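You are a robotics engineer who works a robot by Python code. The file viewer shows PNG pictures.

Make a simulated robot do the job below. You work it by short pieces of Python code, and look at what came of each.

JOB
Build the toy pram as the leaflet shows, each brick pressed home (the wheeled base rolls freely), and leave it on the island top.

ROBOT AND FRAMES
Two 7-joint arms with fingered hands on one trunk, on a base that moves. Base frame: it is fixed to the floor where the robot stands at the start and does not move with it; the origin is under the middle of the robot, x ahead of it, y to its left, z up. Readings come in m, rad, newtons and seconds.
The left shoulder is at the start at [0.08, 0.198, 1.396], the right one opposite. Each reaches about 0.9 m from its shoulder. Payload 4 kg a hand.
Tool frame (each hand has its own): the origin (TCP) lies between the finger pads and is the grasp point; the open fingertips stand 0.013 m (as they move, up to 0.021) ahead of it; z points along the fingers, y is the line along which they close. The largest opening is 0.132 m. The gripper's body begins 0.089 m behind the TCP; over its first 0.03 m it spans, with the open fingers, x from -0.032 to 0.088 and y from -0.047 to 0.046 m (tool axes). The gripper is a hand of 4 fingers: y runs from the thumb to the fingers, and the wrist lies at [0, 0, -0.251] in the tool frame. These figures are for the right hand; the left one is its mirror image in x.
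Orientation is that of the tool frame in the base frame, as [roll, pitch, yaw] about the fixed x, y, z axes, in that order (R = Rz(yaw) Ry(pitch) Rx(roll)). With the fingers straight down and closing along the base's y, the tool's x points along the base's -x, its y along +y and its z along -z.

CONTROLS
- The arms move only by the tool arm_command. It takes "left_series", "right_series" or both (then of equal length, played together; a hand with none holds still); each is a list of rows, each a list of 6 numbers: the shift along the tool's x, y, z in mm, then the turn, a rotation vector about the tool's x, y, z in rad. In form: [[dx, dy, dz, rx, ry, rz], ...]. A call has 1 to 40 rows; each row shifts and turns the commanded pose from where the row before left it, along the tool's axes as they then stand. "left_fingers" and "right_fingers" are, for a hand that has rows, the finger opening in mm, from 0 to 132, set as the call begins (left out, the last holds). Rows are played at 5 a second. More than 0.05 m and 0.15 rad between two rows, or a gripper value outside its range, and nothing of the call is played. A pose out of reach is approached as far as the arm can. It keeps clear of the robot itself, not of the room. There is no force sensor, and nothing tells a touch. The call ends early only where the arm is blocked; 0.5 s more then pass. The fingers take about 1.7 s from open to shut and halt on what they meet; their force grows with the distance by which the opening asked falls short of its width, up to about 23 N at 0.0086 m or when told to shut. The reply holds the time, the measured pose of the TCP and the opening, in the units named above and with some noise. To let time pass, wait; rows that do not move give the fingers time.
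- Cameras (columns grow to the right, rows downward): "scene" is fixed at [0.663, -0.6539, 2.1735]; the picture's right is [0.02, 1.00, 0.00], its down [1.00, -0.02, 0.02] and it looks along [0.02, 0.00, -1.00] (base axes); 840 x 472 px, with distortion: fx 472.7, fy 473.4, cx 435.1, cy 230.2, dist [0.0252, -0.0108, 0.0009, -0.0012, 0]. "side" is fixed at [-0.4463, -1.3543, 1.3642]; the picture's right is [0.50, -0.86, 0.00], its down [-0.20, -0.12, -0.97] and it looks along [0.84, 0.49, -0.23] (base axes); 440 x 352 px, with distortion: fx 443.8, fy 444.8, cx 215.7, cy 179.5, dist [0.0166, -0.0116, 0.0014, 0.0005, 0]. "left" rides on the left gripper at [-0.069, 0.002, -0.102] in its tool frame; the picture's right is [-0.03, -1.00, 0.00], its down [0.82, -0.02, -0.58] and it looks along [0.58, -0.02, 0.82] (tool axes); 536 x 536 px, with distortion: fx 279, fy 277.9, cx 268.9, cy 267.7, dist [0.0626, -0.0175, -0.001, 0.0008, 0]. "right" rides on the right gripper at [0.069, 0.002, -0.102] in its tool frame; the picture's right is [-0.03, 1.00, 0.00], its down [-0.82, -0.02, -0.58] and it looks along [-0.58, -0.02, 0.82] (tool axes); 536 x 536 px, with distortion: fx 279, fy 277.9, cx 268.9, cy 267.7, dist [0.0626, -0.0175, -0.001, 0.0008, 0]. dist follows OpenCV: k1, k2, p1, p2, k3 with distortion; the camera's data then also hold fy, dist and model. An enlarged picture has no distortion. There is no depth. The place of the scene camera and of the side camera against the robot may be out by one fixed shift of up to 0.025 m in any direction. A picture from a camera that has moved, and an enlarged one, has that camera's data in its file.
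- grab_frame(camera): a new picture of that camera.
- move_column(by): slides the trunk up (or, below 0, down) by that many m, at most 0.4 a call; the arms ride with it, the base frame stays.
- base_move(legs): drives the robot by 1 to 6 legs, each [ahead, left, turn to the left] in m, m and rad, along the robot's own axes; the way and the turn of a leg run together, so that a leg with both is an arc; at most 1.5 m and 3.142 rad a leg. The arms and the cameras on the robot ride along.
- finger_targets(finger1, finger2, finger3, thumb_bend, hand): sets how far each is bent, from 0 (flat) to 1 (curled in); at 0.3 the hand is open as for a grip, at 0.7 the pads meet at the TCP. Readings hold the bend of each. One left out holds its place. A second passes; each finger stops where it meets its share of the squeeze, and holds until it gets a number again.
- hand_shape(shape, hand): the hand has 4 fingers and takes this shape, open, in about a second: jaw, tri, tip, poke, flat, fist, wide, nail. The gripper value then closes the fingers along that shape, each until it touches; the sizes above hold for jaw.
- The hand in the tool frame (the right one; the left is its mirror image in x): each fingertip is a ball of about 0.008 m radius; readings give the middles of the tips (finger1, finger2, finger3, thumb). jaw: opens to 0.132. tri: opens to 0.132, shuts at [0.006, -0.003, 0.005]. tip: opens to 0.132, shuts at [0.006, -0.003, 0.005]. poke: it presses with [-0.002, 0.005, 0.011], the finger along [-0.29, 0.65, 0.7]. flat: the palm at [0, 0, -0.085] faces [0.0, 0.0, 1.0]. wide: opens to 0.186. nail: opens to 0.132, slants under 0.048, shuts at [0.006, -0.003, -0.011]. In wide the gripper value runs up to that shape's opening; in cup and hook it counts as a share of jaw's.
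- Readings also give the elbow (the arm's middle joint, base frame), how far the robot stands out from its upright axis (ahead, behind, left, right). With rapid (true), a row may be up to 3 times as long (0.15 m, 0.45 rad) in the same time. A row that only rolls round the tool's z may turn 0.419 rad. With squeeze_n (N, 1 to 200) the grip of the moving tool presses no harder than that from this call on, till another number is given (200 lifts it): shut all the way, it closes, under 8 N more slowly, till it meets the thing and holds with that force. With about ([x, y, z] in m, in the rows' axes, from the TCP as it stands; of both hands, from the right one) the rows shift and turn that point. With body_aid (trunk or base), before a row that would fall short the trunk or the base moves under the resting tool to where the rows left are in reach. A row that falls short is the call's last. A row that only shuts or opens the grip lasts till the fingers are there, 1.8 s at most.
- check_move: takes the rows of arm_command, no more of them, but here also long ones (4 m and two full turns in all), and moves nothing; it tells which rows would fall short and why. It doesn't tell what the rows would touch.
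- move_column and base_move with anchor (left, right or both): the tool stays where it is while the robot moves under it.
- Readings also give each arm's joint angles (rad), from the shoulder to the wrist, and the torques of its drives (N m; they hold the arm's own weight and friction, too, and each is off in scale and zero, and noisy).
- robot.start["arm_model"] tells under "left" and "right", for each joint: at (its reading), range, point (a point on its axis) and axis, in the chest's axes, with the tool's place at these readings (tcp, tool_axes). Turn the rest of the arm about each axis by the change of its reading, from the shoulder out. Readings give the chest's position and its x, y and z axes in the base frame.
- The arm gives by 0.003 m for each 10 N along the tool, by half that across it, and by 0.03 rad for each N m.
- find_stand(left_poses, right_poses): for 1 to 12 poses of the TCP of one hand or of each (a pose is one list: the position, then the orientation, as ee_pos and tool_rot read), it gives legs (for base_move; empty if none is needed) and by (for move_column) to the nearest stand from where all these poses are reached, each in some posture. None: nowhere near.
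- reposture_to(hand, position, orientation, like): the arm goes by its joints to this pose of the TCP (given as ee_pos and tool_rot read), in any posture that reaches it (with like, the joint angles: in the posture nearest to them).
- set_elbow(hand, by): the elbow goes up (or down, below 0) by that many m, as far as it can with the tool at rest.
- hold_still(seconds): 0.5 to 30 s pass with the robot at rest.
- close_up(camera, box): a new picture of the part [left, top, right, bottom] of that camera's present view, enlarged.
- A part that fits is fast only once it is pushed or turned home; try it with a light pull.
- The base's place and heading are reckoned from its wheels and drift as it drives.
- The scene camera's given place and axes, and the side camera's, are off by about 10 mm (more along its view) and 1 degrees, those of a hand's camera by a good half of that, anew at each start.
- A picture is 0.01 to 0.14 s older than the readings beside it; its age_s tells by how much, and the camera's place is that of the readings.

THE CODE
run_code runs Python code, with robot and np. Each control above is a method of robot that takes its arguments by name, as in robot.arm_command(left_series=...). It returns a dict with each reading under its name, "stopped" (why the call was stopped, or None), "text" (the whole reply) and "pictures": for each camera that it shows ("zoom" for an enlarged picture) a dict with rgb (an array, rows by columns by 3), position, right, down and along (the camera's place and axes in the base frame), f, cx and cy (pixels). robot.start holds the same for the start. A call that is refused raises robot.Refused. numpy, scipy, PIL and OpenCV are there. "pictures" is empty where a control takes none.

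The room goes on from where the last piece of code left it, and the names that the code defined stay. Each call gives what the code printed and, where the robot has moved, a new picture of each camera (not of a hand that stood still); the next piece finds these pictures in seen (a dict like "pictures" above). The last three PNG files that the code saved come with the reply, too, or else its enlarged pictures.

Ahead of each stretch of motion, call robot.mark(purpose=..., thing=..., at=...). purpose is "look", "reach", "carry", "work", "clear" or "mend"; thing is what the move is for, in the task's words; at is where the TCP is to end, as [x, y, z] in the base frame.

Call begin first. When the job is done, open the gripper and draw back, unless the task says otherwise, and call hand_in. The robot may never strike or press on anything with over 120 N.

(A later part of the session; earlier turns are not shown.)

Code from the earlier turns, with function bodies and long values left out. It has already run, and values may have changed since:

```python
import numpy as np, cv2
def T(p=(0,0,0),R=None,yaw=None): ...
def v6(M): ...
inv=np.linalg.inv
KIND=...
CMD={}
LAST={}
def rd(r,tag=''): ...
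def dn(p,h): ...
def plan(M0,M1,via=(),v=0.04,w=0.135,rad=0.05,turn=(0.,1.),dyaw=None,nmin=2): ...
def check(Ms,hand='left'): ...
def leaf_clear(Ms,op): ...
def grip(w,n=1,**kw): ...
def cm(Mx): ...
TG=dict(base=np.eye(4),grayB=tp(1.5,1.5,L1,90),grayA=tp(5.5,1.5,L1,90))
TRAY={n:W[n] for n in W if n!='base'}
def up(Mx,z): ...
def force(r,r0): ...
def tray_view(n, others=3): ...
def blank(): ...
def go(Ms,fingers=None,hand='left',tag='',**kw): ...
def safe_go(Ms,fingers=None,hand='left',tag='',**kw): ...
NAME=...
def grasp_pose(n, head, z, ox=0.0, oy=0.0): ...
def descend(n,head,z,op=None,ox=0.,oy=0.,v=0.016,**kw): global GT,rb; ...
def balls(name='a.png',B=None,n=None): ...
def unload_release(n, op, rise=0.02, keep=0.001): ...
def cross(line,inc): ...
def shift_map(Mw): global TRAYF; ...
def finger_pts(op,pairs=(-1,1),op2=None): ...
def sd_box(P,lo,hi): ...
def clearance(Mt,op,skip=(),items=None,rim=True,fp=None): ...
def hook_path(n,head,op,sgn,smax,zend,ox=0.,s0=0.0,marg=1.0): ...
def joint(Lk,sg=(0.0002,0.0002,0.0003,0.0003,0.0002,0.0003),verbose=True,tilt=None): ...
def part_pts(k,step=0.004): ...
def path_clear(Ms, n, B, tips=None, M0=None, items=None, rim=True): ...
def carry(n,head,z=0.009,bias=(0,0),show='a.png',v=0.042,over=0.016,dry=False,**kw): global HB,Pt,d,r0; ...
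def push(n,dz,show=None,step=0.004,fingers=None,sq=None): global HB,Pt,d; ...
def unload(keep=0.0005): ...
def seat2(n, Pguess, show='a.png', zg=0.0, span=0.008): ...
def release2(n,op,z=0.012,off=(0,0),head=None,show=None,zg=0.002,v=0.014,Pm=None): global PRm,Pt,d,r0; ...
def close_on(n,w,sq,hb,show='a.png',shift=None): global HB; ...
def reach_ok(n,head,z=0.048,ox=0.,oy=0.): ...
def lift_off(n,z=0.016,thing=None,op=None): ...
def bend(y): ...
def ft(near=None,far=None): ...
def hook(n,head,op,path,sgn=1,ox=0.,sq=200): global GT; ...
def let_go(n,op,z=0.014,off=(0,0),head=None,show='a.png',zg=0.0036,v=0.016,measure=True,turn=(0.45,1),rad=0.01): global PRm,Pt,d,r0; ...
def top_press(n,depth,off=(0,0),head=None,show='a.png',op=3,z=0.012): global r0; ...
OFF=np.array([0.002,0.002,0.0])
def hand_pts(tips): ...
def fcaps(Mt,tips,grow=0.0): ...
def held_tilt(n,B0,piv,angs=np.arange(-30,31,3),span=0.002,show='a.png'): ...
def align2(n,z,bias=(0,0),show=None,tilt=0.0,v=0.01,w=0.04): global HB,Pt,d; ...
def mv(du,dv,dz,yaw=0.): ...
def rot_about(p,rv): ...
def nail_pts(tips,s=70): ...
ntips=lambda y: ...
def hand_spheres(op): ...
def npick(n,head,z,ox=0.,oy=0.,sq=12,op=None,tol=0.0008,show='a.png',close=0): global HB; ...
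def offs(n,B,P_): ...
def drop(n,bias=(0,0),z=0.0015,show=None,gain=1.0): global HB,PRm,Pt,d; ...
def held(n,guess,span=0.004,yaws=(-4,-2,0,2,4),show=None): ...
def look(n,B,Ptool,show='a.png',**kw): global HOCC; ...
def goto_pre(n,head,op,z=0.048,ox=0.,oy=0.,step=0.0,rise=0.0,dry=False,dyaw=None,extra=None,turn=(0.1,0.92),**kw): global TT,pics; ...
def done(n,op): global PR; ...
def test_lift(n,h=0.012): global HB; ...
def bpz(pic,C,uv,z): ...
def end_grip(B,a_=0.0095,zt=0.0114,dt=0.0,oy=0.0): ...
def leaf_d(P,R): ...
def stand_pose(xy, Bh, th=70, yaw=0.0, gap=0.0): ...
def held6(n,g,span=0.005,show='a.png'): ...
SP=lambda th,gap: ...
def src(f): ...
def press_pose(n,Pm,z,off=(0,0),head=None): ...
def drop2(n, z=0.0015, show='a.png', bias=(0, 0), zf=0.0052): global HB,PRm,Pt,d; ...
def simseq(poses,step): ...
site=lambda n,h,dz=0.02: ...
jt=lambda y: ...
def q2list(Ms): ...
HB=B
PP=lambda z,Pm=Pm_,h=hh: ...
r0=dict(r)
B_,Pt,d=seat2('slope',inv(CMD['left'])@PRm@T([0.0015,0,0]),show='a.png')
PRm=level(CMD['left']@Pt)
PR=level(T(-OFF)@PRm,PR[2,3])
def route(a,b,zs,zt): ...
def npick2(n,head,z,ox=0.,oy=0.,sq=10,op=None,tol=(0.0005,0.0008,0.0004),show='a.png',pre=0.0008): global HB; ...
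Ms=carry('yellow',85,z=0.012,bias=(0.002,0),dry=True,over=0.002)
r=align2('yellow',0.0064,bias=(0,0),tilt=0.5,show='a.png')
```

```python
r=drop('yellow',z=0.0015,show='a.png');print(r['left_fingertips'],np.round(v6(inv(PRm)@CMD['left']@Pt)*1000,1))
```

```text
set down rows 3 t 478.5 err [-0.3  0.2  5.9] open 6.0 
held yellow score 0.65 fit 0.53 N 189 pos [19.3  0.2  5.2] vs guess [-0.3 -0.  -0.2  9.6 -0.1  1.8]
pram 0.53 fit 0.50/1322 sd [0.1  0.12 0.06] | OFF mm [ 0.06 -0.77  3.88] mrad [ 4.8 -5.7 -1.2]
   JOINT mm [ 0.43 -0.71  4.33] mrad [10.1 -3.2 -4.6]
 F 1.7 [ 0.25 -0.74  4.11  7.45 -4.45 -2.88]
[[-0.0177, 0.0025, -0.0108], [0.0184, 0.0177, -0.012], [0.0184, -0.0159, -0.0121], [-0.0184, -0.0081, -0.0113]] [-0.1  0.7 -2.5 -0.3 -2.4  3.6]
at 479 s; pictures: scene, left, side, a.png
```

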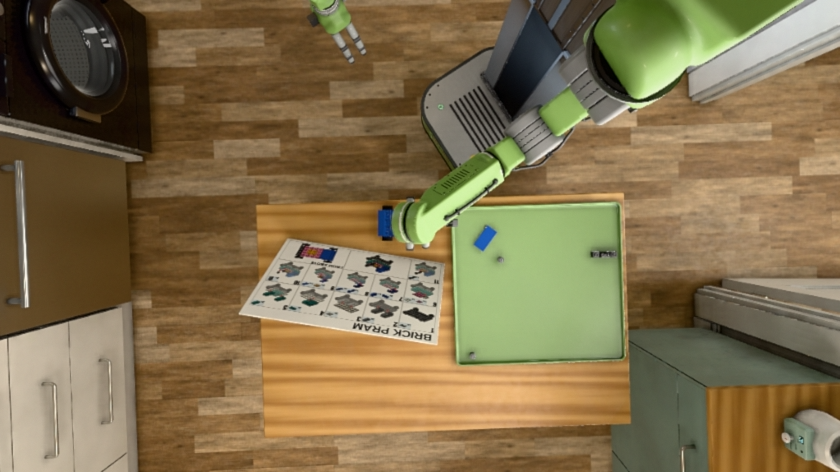

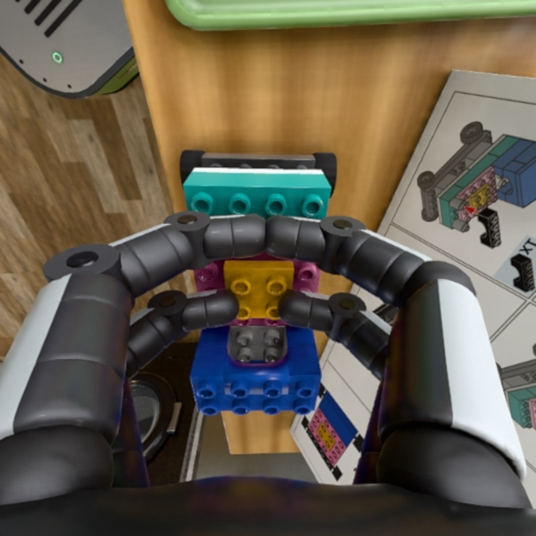

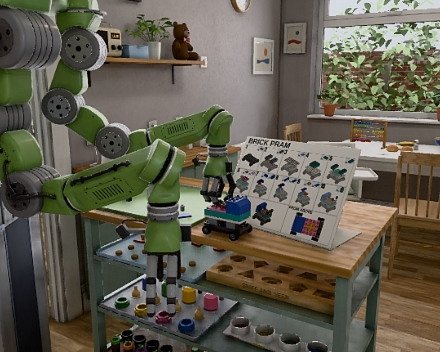

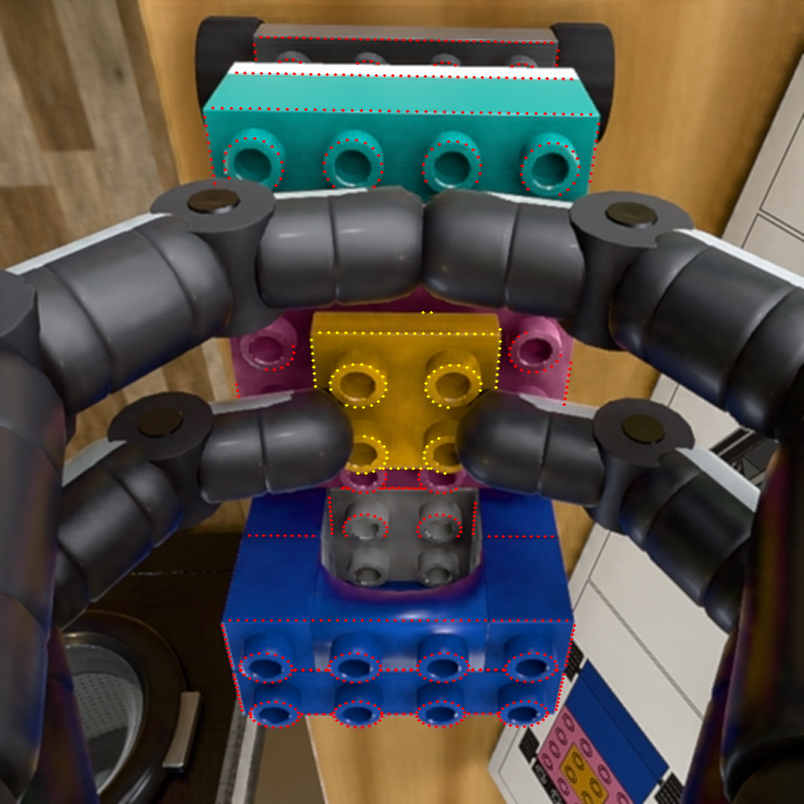

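```python
def nudge(n,sh=None,lift=0.0008,dn_=0.0025,show='a.png'):
    global HB,Pt,d
    Cp=CMD['left'].copy();give=-v6(inv(PRm)@Cp@Pt)[2];s=PRm[:3,:3]@np.r_[-d[:2] if sh is None else sh,0];c=(Cp@HB)[:3,3];yaw=0 if KIND[n][0]=='round' else -d[5]
    S=[s*0.2+[0,0,give+lift],s+[0,0,give+lift],s+[0,0,give-0.0008],s+[0,0,give-dn_]]
    r=go([T(c+x,yaw=yaw)@T(-c)@Cp for x in S],tag='nudge')
    HB,Pt,d=look(n,HB,Pt,show=show,coarse=0.0015);print(' F',force(r,r0),np.round(d*1000,2),r['left_fingertips']);print(' give/roll',np.round(v6(inv(PRm)@CMD['left']@Pt)*1000,1));return r
r=nudge('yellow',lift=0.0004)
```

```text
nudge rows 4 t 479.6 err [0.5 0.4 5.3] open 6.0 
held yellow score 0.61 fit 0.46 N 182 pos [19.2  0.1  5.2] vs guess [ -0.2  -0.1  -0.3 -10.3   2.6   1.6]
pram 0.53 fit 0.52/1328 sd [0.1  0.12 0.06] | OFF mm [-0.37 -0.01  3.04] mrad [-4.7 -1.4  2.3]
   JOINT mm [0.01 0.02 3.54] mrad [ 0.7  2.1 -0.5]
 F 2.5 [-0.18  0.01  3.29 -2.    0.33  0.89] [[-0.0177, 0.0025, -0.0108], [0.0184, 0.0177, -0.012], [0.0184, -0.0159, -0.0121], [-0.0184, -0.0081, -0.0113]]
 give/roll [ 0.2  0.7 -1.7  1.2 -4.7  3.2]
at 480 s; pictures: scene, side, a.png
```

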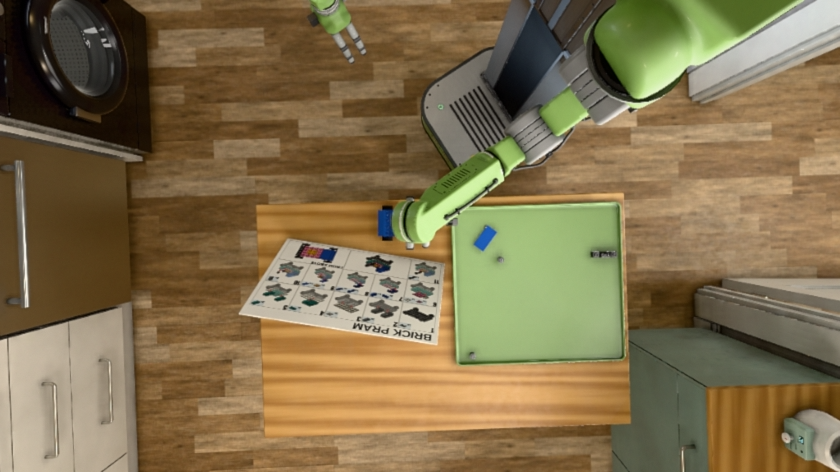

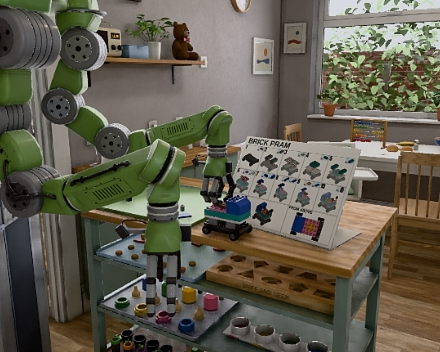

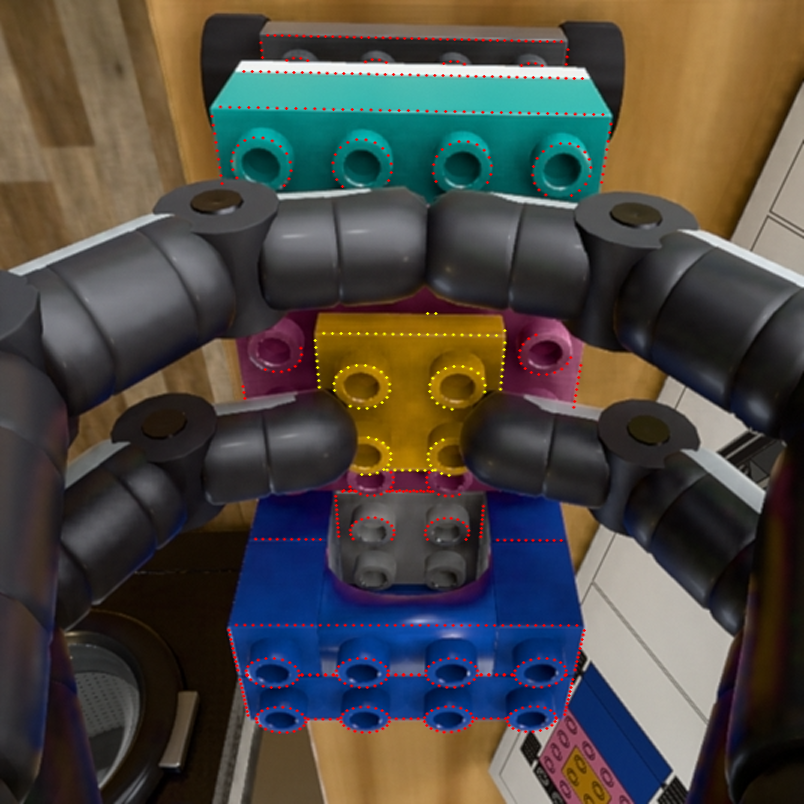

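```python
r=push('yellow',0.0115,show='a.png');print(np.round(d*1000,2))
```

```text
push rows 3 t 480.6 err [-0.3 -1.3 10. ] open 6.9 
 F 12.5 [[-0.0177, 0.0025, -0.0108], [0.0172, 0.0174, -0.0133], [0.0176, -0.018, -0.013], [-0.0184, -0.0081, -0.0113]]
held yellow score 0.59 fit 0.45 N 203 pos [19.1  0.2  2.9] vs guess [ -0.1   0.1   1.9   6.  -13.5   0.8]
pram 0.50 fit 0.49/1380 sd [0.1  0.12 0.05] | OFF mm [-0.37 -0.04 -0.2 ] mrad [-0.4 -4.2  1.2]
   JOINT mm [-0.04 -0.02  0.16] mrad [ 1.9 -0.5 -0.4]
 give/roll [  0.8   1.   -7.9   5.4 -15.1   3.9]
[-0.2  -0.03 -0.02  0.73 -2.35  0.41]
at 483 s; pictures: scene, left, side, a.png
```

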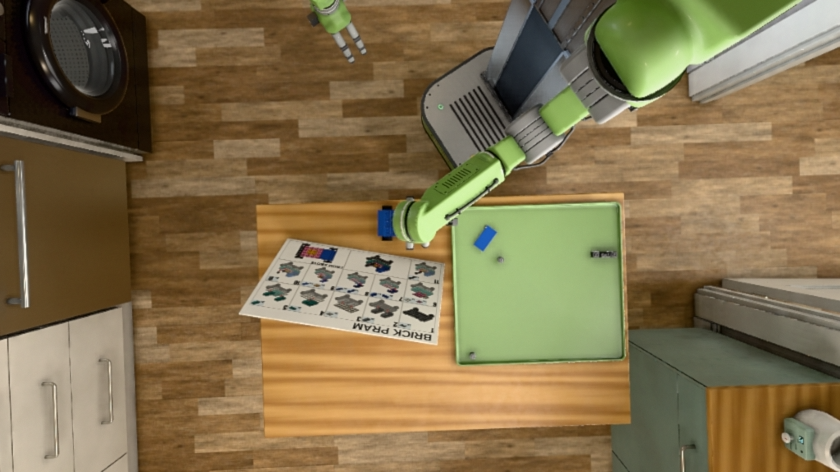

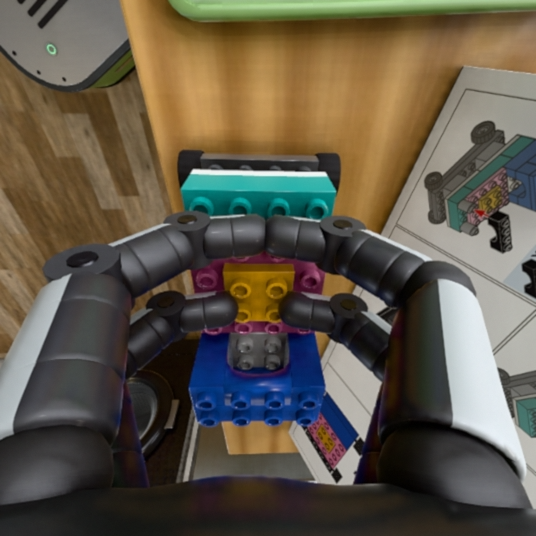

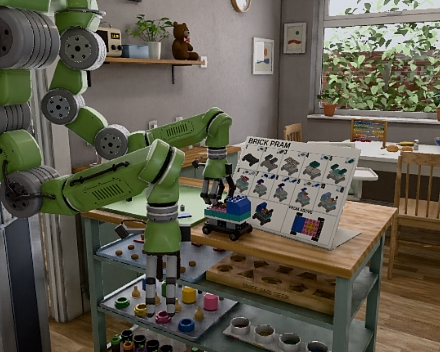

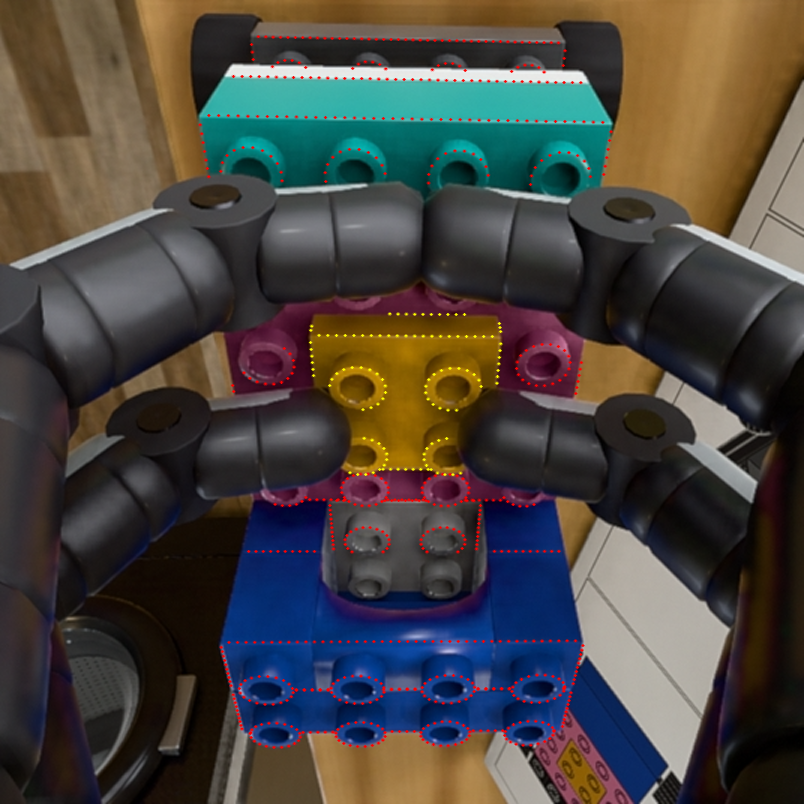

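```python
r=done('yellow',27)
n='tile'
for y in (0.021,0.026,0.028): print(y,clearance(grasp_pose(n,140,0.0005),0,skip=(n,),fp=nail_pts(ntips(y))))
Ms=goto_pre(n,140,38,z=0.040,rise=1,dry=True);print(check(Ms,'left')[:60],q2list(Ms+[up(Ms[-1],-0.04)]));print(np.round([m[:3,3] for m in Ms],3));print(LAST['left_joint angles'],LAST['left_elbow'])
```

```text
unload rows 1 t 484.4 err [ 0.8 -0.2  3.5] open 6.5 
open rows 1 t 485.9 err [1.5 0.3 4.5] open 27.1 
[[-0.0179, 0.0207, -0.011], [0.0186, 0.0209, -0.0128], [0.0179, -0.0221, -0.0114], [-0.0183, -0.0225, -0.0096]]
0.021 {'round1': 3.3}
0.026 {'round1': -0.2}
0.028 {'round1': -1.5}
rows 13 leaflet 0.079 q2 -0.68 heading 140.0
 gaps []
every row is in reach
left fingertips at the last pose, as n [-0.38 -0.39 -0.4  -0.44 -0.52 -0.59 -0.65 -0.68 -0.68 -0.66 -0.64 -0.61 -0.6  -0.54]
[[ 0.672 -0.711  0.967]
 [ 0.672 -0.711  0.979]
 [ 0.672 -0.711  0.986]
 [ 0.674 -0.704  1.006]
 [ 0.682 -0.679  1.016]
 [ 0.69  -0.653  1.018]
 [ 0.697 -0.627  1.015]
 [ 0.705 -0.601  1.007]
 [ 0.712 -0.579  0.992]
 [ 0.717 -0.561  0.972]
 [ 0.722 -0.545  0.949]
 [ 0.724 -0.538  0.929]
 [ 0.724 -0.538  0.922]]
[0.063, -0.401, 1.107, 1.155, 2.257, 2.347, 0.056] [0.5057, -0.4532, 1.1638]
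at 486 s; pictures: scene, left, side
```

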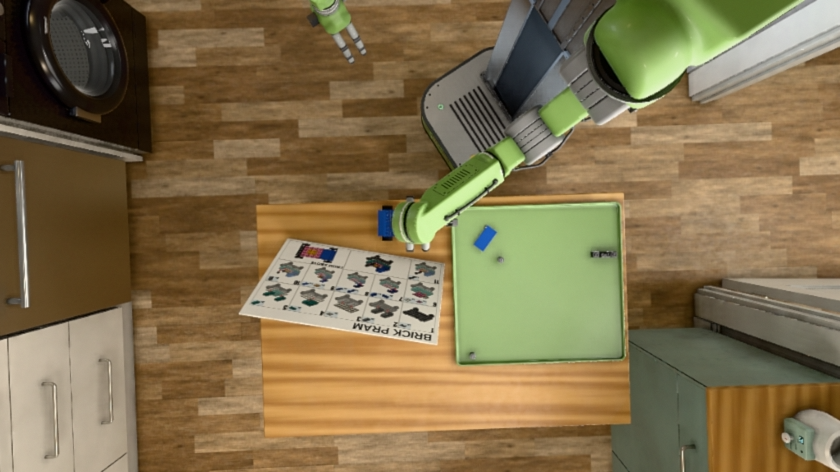

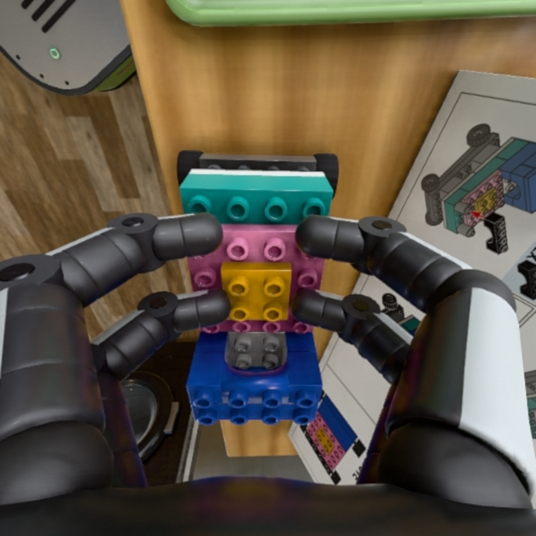

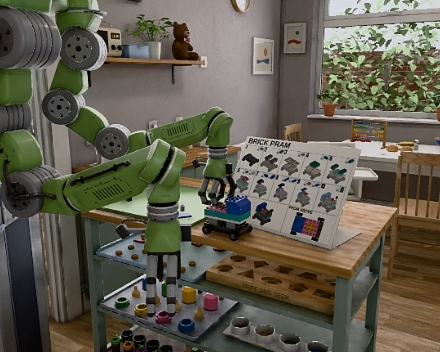

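```python
n='tile';pre=cm(grasp_pose(n,140,0.040));P0=[up(CMD['left'],x) for x in(0.006,0.016)];a=P0[-1][:3,3];b=pre[:3,3]
site_=cm(dn((PR@TG[n])[:3,3]+[0,0,0.014],np.radians(175)));c_=site_[:3,3];low=up(pre,-0.04)
for via in ([[0.68,-0.69,0.99],[0.745,-0.60,0.975],[b[0]+0.003,b[1]-0.004,0.935]],[[0.68,-0.69,0.988],[0.76,-0.61,0.965],[b[0]+0.004,b[1]-0.004,0.935]],[[0.68,-0.69,0.988],[0.725,-0.61,0.965],[b[0],b[1],0.935]]):
  for turn in ((0.05,0.6),(0.1,0.92),(0.4,0.95)):
    M2=P0+plan(P0[-1],pre,via,rad=0.05,turn=turn,v=0.036);print(len(M2),turn,q2list(M2).min(),round(leaf_clear(M2,0.05),3),path_clear(M2[1:],None,None,tips=ntips(0.025),M0=M2[0]))
M2=P0+plan(P0[-1],pre,[[0.68,-0.69,0.988],[0.76,-0.61,0.965],[b[0]+0.004,b[1]-0.004,0.935]],rad=0.05,turn=(0.1,0.92),v=0.036)
for via in ([[b[0],b[1],0.92],[0.76,-0.60,0.97],[0.70,-0.70,1.025],[c_[0],c_[1],1.025]],[[b[0],b[1],0.915],[0.745,-0.62,0.96],[0.70,-0.70,1.022],[c_[0],c_[1],1.025]]):
  for turn in ((0.05,0.6),(0.1,0.92),(0.4,0.95)):
    M3=plan(low,site_,via,rad=0.05,turn=turn,v=0.036);print('carry',len(M3),turn,q2list(M2+[low]+M3)[len(M2):].min(),round(leaf_clear(M3,0.05),3))
```

```text
14 (0.05, 0.6) -0.61 0.062 []
12 (0.1, 0.92) -0.62 0.057 []
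14 (0.4, 0.95) -0.62 0.052 []
14 (0.05, 0.6) -0.62 0.049 []
12 (0.1, 0.92) -0.62 0.042 []
14 (0.4, 0.95) -0.63 0.037 []
14 (0.05, 0.6) -0.62 0.066 []
12 (0.1, 0.92) -0.63 0.061 []
14 (0.4, 0.95) -0.64 0.057 []
carry 12 (0.05, 0.6) -0.59 0.057
carry 12 (0.1, 0.92) -0.59 0.062
carry 12 (0.4, 0.95) -0.59 0.063
carry 11 (0.05, 0.6) -0.58 0.057
carry 11 (0.1, 0.92) -0.59 0.062
carry 11 (0.4, 0.95) -0.59 0.056
at 486 s; pictures: none, as the robot has not moved
```

```python
M2=P0+plan(P0[-1],pre,[[0.68,-0.69,0.99],[0.745,-0.60,0.975],[b[0]+0.003,b[1]-0.004,0.935]],rad=0.05,turn=(0.1,0.92),v=0.036)
robot.mark(purpose='reach',thing=NAME[n],at=[float(v) for v in low[:3,3]])
r=safe_go(M2,fingers=33,tag='pre tile',squeeze_n=200);TT,pics=tray_view(n);print(r['left_fingertips'],r['left_joint angles'])
B,p=held('tile',inv(TT)@TRAY['tile'],span=0.003);print(np.round(B[:3,0],3),np.round(B[:3,2],3))
print('round1 in tool',np.round((inv(TT)@TRAY['round1'])[:3,3]*1000,1))
B1,p=held('round1',inv(TT)@TRAY['round1'],span=0.003)
balls('a.png',B,'tile')
```

```text
pre tile rows 12 t 488.8 err [-1.4  2.4  2.6] open 33.3 
tray view ['tile'] score 0.75 fit 0.22 true-cmd [-2.7  0.2  1.7] [-0.4  3.5  1.8] part moved [0.  0.  0.2]
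[[-0.0184, 0.0243, -0.0112], [0.0185, 0.0253, -0.0109], [0.0181, -0.0251, -0.0105], [-0.0182, -0.0249, -0.0101]] [0.562, -0.634, 0.935, 1.494, 2.337, 2.25, 0.565]
held tile score 0.77 fit 0.14 N 156 pos [ 1.7  1.2 41.5] vs guess [ 0.1 -0.   0.2 -5.1 -4.2 -0.1]
[-1.     0.002 -0.008] [ 0.008  0.005 -1.   ]
round1 in tool [ 23.4 -64.4  41.8]
held round1 score 0.70 fit 0.35 N 32 pos [ 30.2 -69.4  49.7] vs guess [  0.1  -8.5  -7.9 -38.1 -34.8  34.4]
at 489 s; pictures: scene, left, side, n.png, a.png
```

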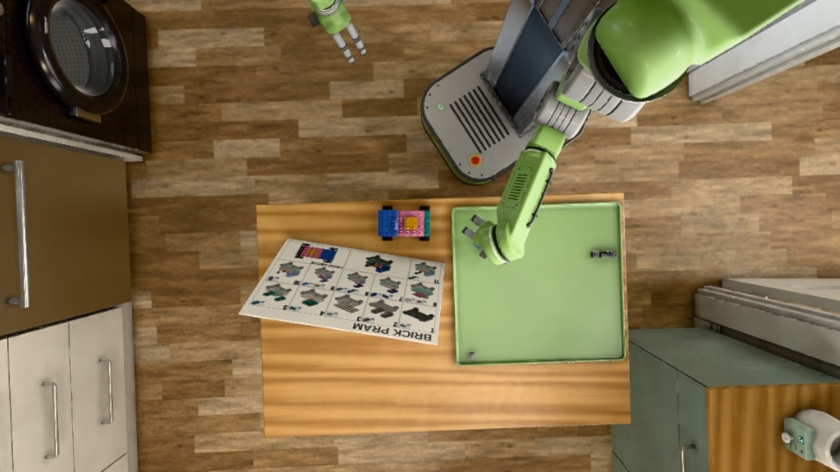

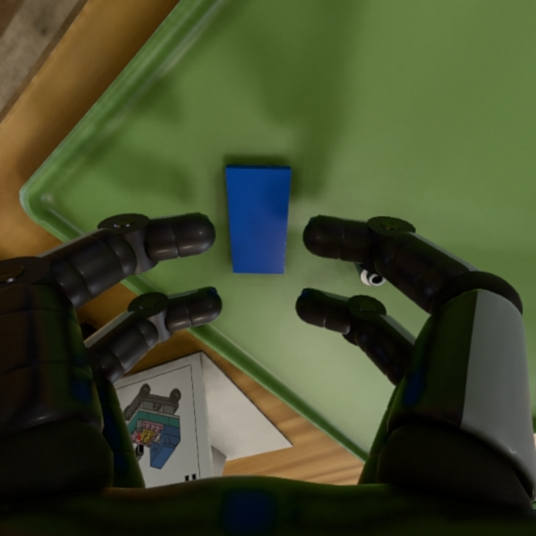

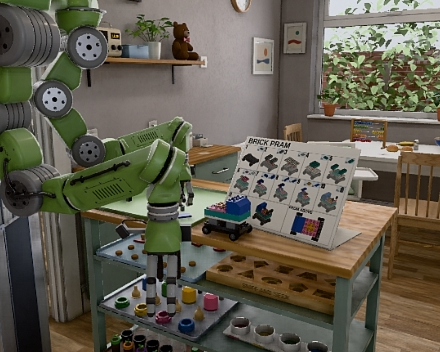

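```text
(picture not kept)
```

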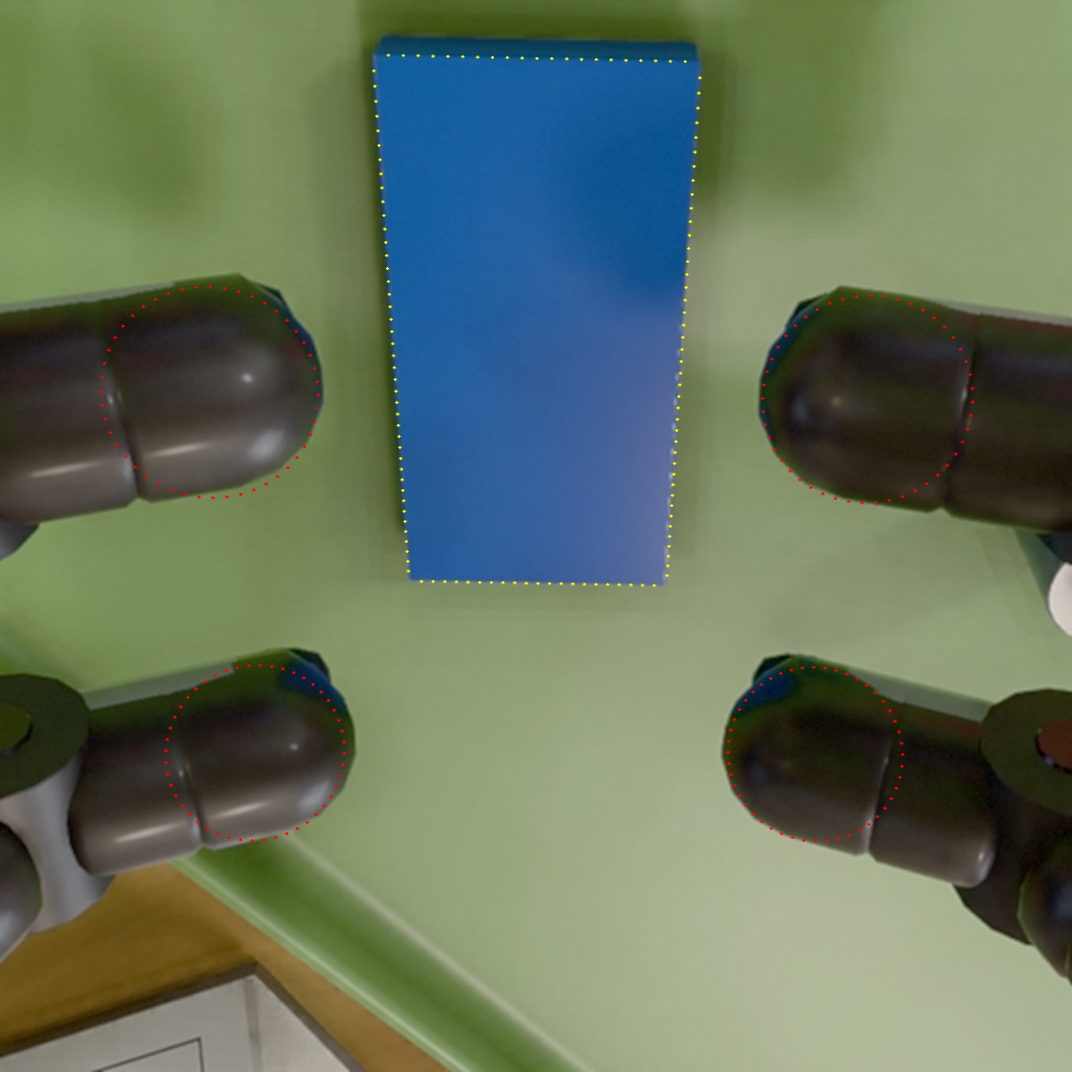

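```python
for ox in (0,0.005): print(clearance(grasp_pose(n,140,0.0003,ox,-0.0006),0,skip=(n,),fp=nail_pts(ntips(0.025))))
rp=dict(LAST);r=descend(n,140,0.004,None,0.005,-0.0006,v=0.014)
HB,p=held(n,inv(GT)@TRAY[n],span=0.004);print(' F',force(r,rp),r['left_fingertips'],np.round(HB[:3,0],3));balls('a.png',HB,n)
```

```text
{'round1': 0.6}
{'round1': 2.6}
down rows 6 t 490.3 err [-1.   2.2  2.7] open 33.3 
held tile score 0.77 fit 0.13 N 151 pos [4.5 0.2 3.8] vs guess [ 0.5  0.8  0.2 -3.5  8.1 -4.7]
 F 0.2 [[-0.0184, 0.0243, -0.0112], [0.0185, 0.0253, -0.0109], [0.0181, -0.0251, -0.0105], [-0.0182, -0.0249, -0.0101]] [-1.    -0.005  0.008]
at 490 s; pictures: scene, left, side, a.png
```

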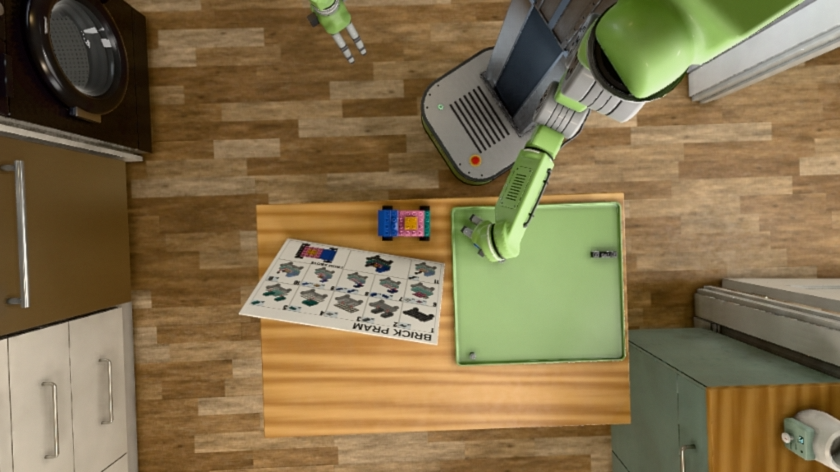

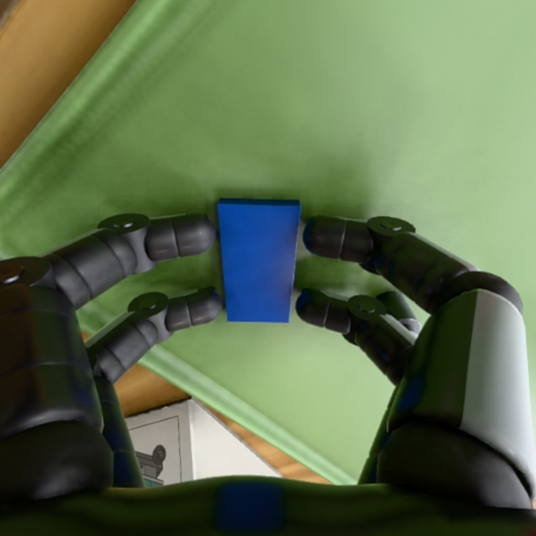

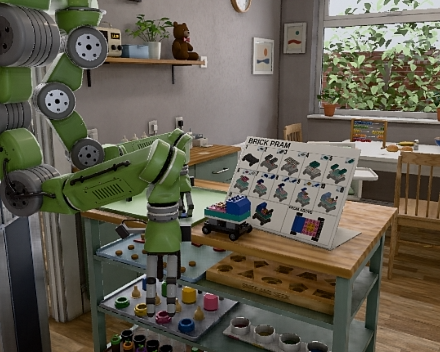

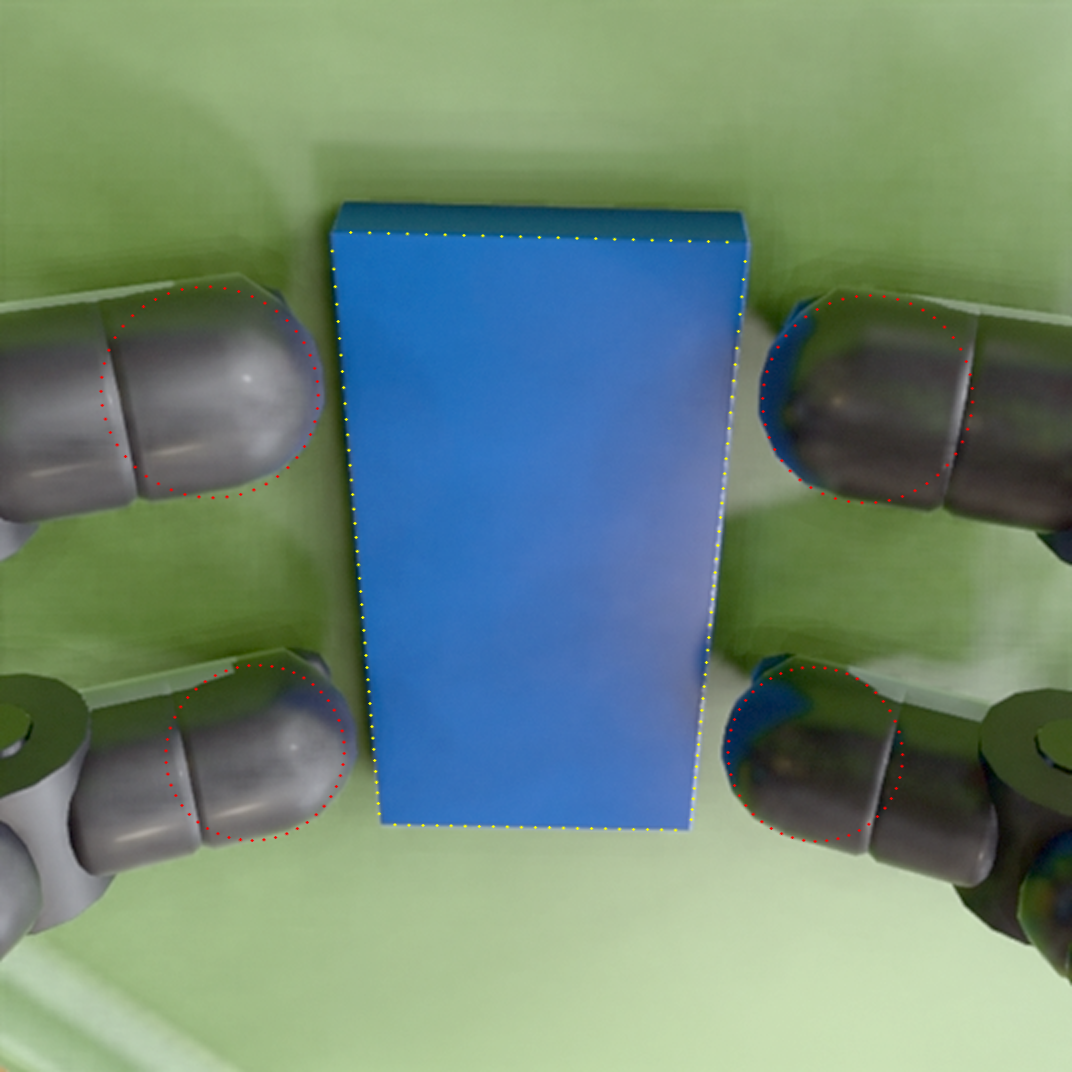

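```python
dz=0.0005-HB[2,3];r=go([CMD['left']@T([0,0.0004,-dz])],tag='down');HB,p=held(n,T([0,-0.0004,dz])@HB,span=0.002);print(force(r,rp),r['left_fingertips'])
r=grip(0,squeeze_n=10);print(' F',force(r,rp),r['left_fingertips']);HB,p=held(n,HB,span=0.002);print(np.round(HB[:3,2],3))
test_lift(n);balls('a.png',HB,n)
```

```text
down rows 1 t 490.9 err [-0.8  0.7  0.8] open 33.3 
held tile score 0.76 fit 0.21 N 139 pos [ 4.1 -1.3 -0.6] vs guess [  0.4  -1.1   1.1   1.  -10.2   1.2]
-0.4 [[-0.0184, 0.0243, -0.0112], [0.0185, 0.0253, -0.0109], [0.0181, -0.0251, -0.0105], [-0.0182, -0.0249, -0.0101]]
grip 0 rows 1 t 491.9 err [-1.3 -0.3  2.7] open 27.4 
 F 1.3 [[-0.0183, 0.0199, -0.0114], [0.0177, 0.0211, -0.0128], [0.0185, -0.0212, -0.0111], [-0.0176, -0.0219, -0.0116]]
held tile score 0.78 fit 0.27 N 103 pos [ 3.9 -0.4  0.9] vs guess [ 0.2  0.8 -1.4  0.3 -1.8 -4.7]
[ 0.004  0.002 -1.   ]
lift rows 3 t 493.0 err [-1.2  2.2  1.2] open 25.7 
[[-0.0183, 0.0199, -0.0114], [0.0185, 0.0202, -0.0118], [0.0185, -0.0212, -0.0111], [-0.0176, -0.0205, -0.0117]]
sunk? [(-0.002, 0.59), (0, 0.79), (0.002, 0.67), (0.005, 0.42), (0.008, 0.39), (0.011, 0.39)]
held tile score 0.76 fit 0.21 N 102 pos [ 4.2 -0.4  2.2] vs guess [-0.8  0.2 -1.3  4.5 11.3 -1.8]
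 up [-0.007 -0.002 -1.   ]
at 493 s; pictures: scene, left, side, a.png
```

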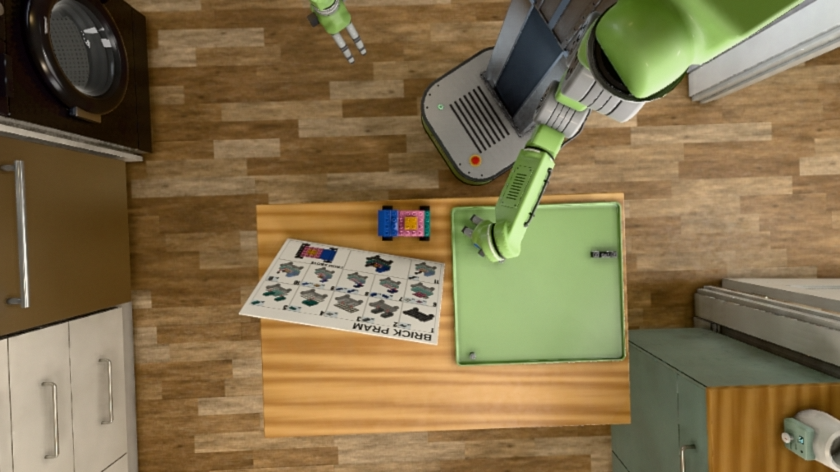

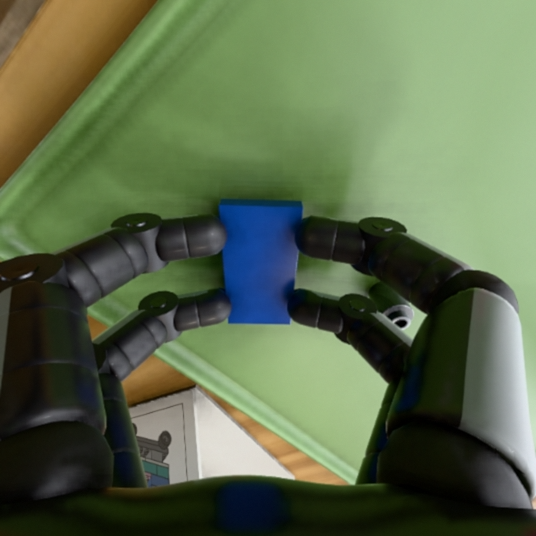

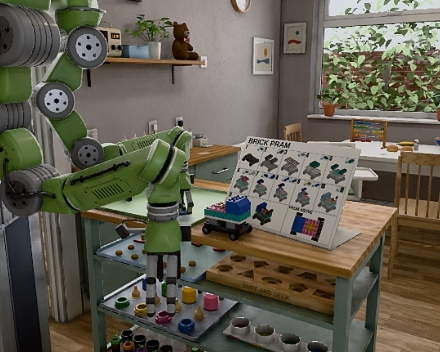

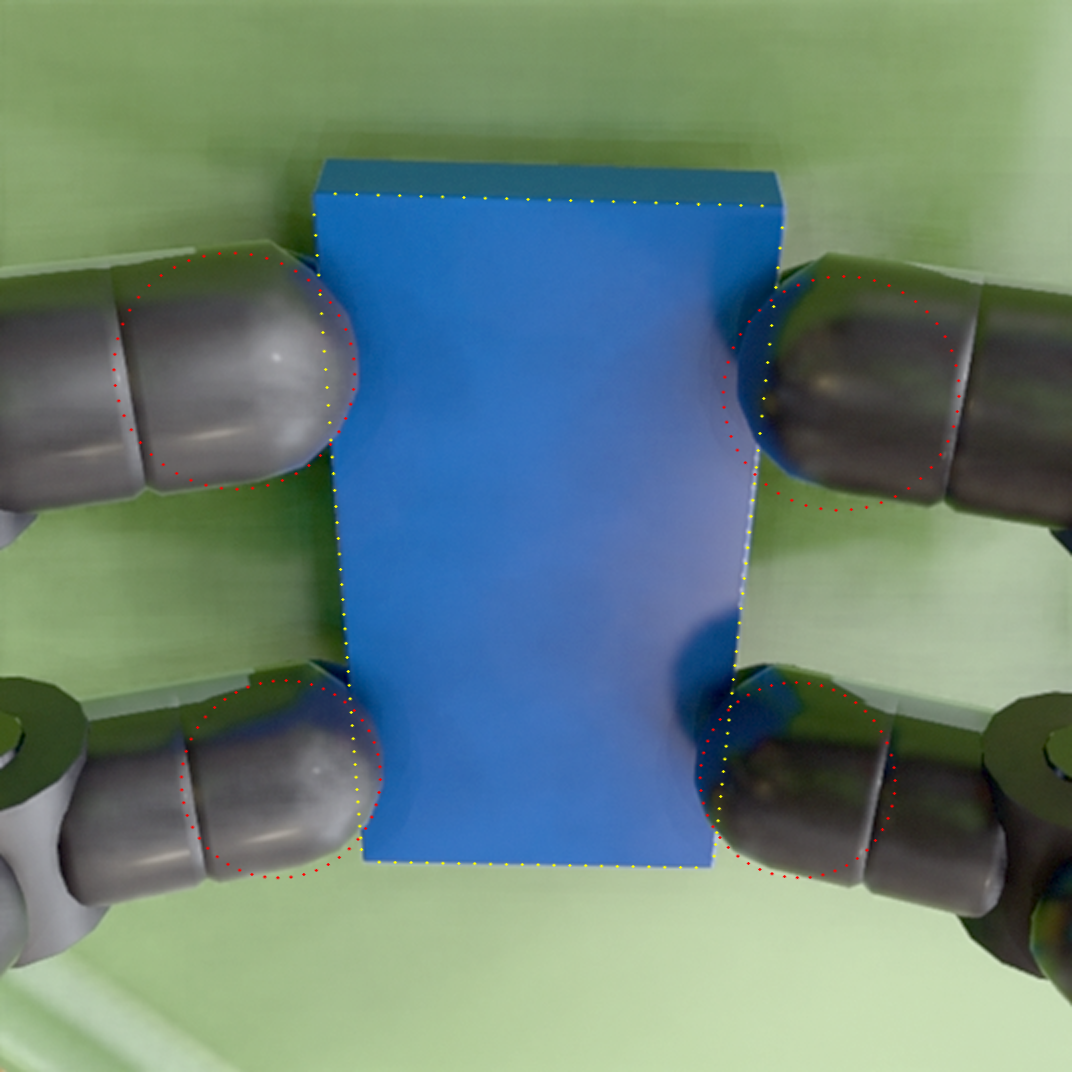

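```python
r=robot.hold_still(seconds=1.0);rd(r,'hold');print(r['left_fingertips'],r['left_opening'])
HB,p=held(n,HB,span=0.002);print(np.round(HB[:3,2],3));blank()
```

```text
[[-0.0183, 0.0199, -0.0114], [0.0185, 0.0202, -0.0118], [0.0185, -0.0212, -0.0111], [-0.0176, -0.0205, -0.0117]] 0.0258
held tile score 0.70 fit 0.17 N 101 pos [ 4.1 -0.5  2. ] vs guess [ 0.1 -0.   0.2 -0.  -1.4 -1. ]
[-0.006 -0.002 -1.   ]
at 494 s; pictures: scene, side, n.png
```

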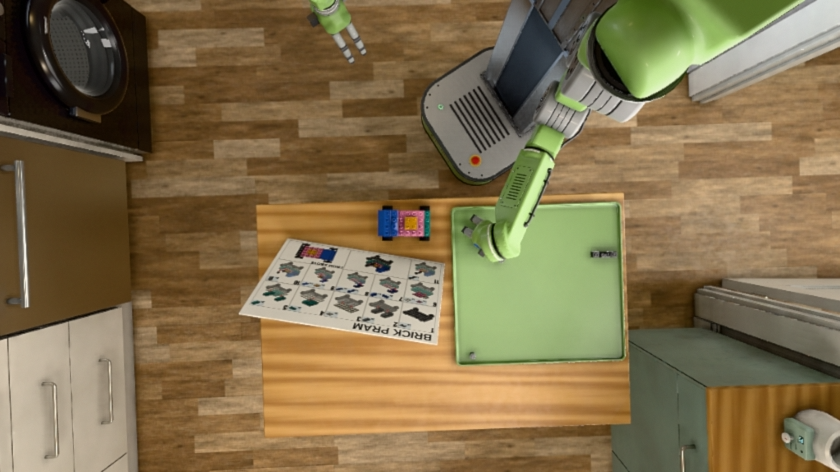

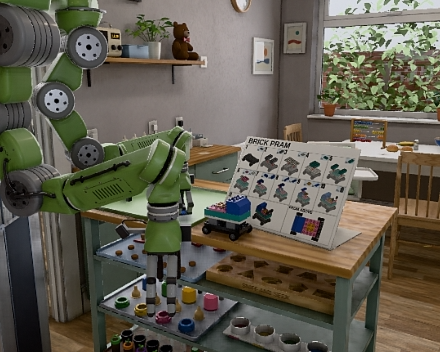

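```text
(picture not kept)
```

```python
_route1=route;CUSTOM=None
def route(a,b,zs,zt): return CUSTOM(a,b,zs,zt) if CUSTOM else _route1(a,b,zs,zt)
CUSTOM=lambda a,b,zs,zt:[[a[0],a[1],zs],[0.70,-0.70,zs],[0.75,-0.61,0.965],[b[0]+0.002,b[1]-0.004,b[2]+0.018]]
Ms=carry('tile',175,z=0.013,bias=(0,0),dry=True,over=0.02,v=0.036);print(check(Ms,'left')[:60],q2list(Ms));print(np.round([m[:3,3] for m in Ms],3))
print([clearance(T(-OFF)@m,0,skip=(n,),fp=nail_pts(LAST['left_fingertips'])) for m in Ms[:5]])
```

```text
scene pram: score 0.66 fit 0.27/2527 [ 0.6672 -0.7463  0.9025] 85.67
rows 11 leaflet 0.06 q2 -0.59 heading 176.3
 gaps []
every row is in reach
left fingertips at the last pose, as n [-0.59 -0.57 -0.51 -0.44 -0.4  -0.36 -0.31 -0.23 -0.13 -0.06 -0.05]
[[ 0.721 -0.54   0.9  ]
 [ 0.726 -0.552  0.917]
 [ 0.737 -0.578  0.94 ]
 [ 0.741 -0.607  0.961]
 [ 0.734 -0.636  0.982]
 [ 0.72  -0.665  1.   ]
 [ 0.704 -0.694  1.014]
 [ 0.688 -0.726  1.022]
 [ 0.672 -0.758  1.021]
 [ 0.663 -0.776  1.014]
 [ 0.663 -0.776  1.006]]
[{}, {}, {}, {}, {}]
at 494 s; pictures: scene, side, 1591_zoom.png
```

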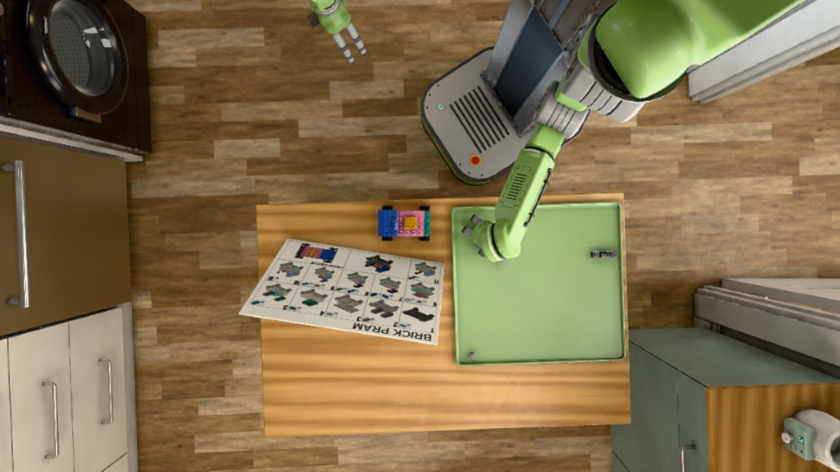

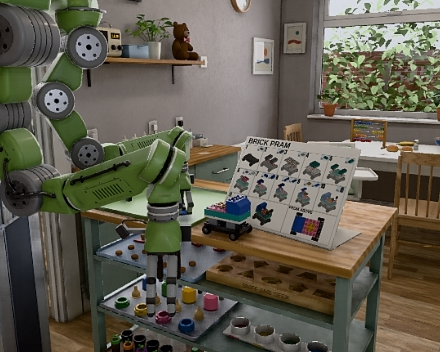

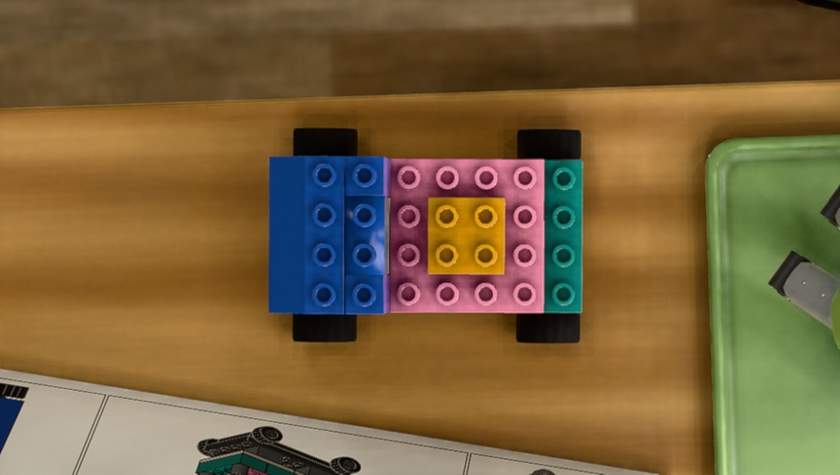

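```python
r=carry('tile',175,z=0.013,bias=(0,0),over=0.02,v=0.036);CUSTOM=None;print(np.round(d*1000,2),np.round(HB[:3,2],3),r['left_fingertips'])
```

```text
scene pram: score 0.64 fit 0.26/2536 [ 0.6672 -0.7463  0.9025] 85.65
rows 11 leaflet 0.06 q2 -0.59 heading 176.3
 gaps []
hover tile rows 11 t 496.6 err [-0.5  1.7  4. ] open 25.8 
held tile score 0.50 fit 0.19 N 97 pos [ 4.6 -0.7  2.8] vs guess [-0.5 -0.2 -0.8 11.8 11.9 -2.1]
pram 0.61 fit 0.39/1557 sd [0.1  0.05 0.12] | OFF mm [ 1.8   0.85 13.71] mrad [-9.7 15.7 -2.7]
   JOINT mm [ 1.78  1.11 13.98] mrad [-3.7 14.4 -0.6]
 true-cmd [-3.1 -0.3  1.3]
[ 1.79  0.98 13.84 -6.68 15.04 -1.66] [-0.015 -0.014 -1.   ] [[-0.0183, 0.0199, -0.0114], [0.0185, 0.0202, -0.0118], [0.0185, -0.0212, -0.0111], [-0.0176, -0.0205, -0.0117]]
at 497 s; pictures: scene, left, side, a.png
```

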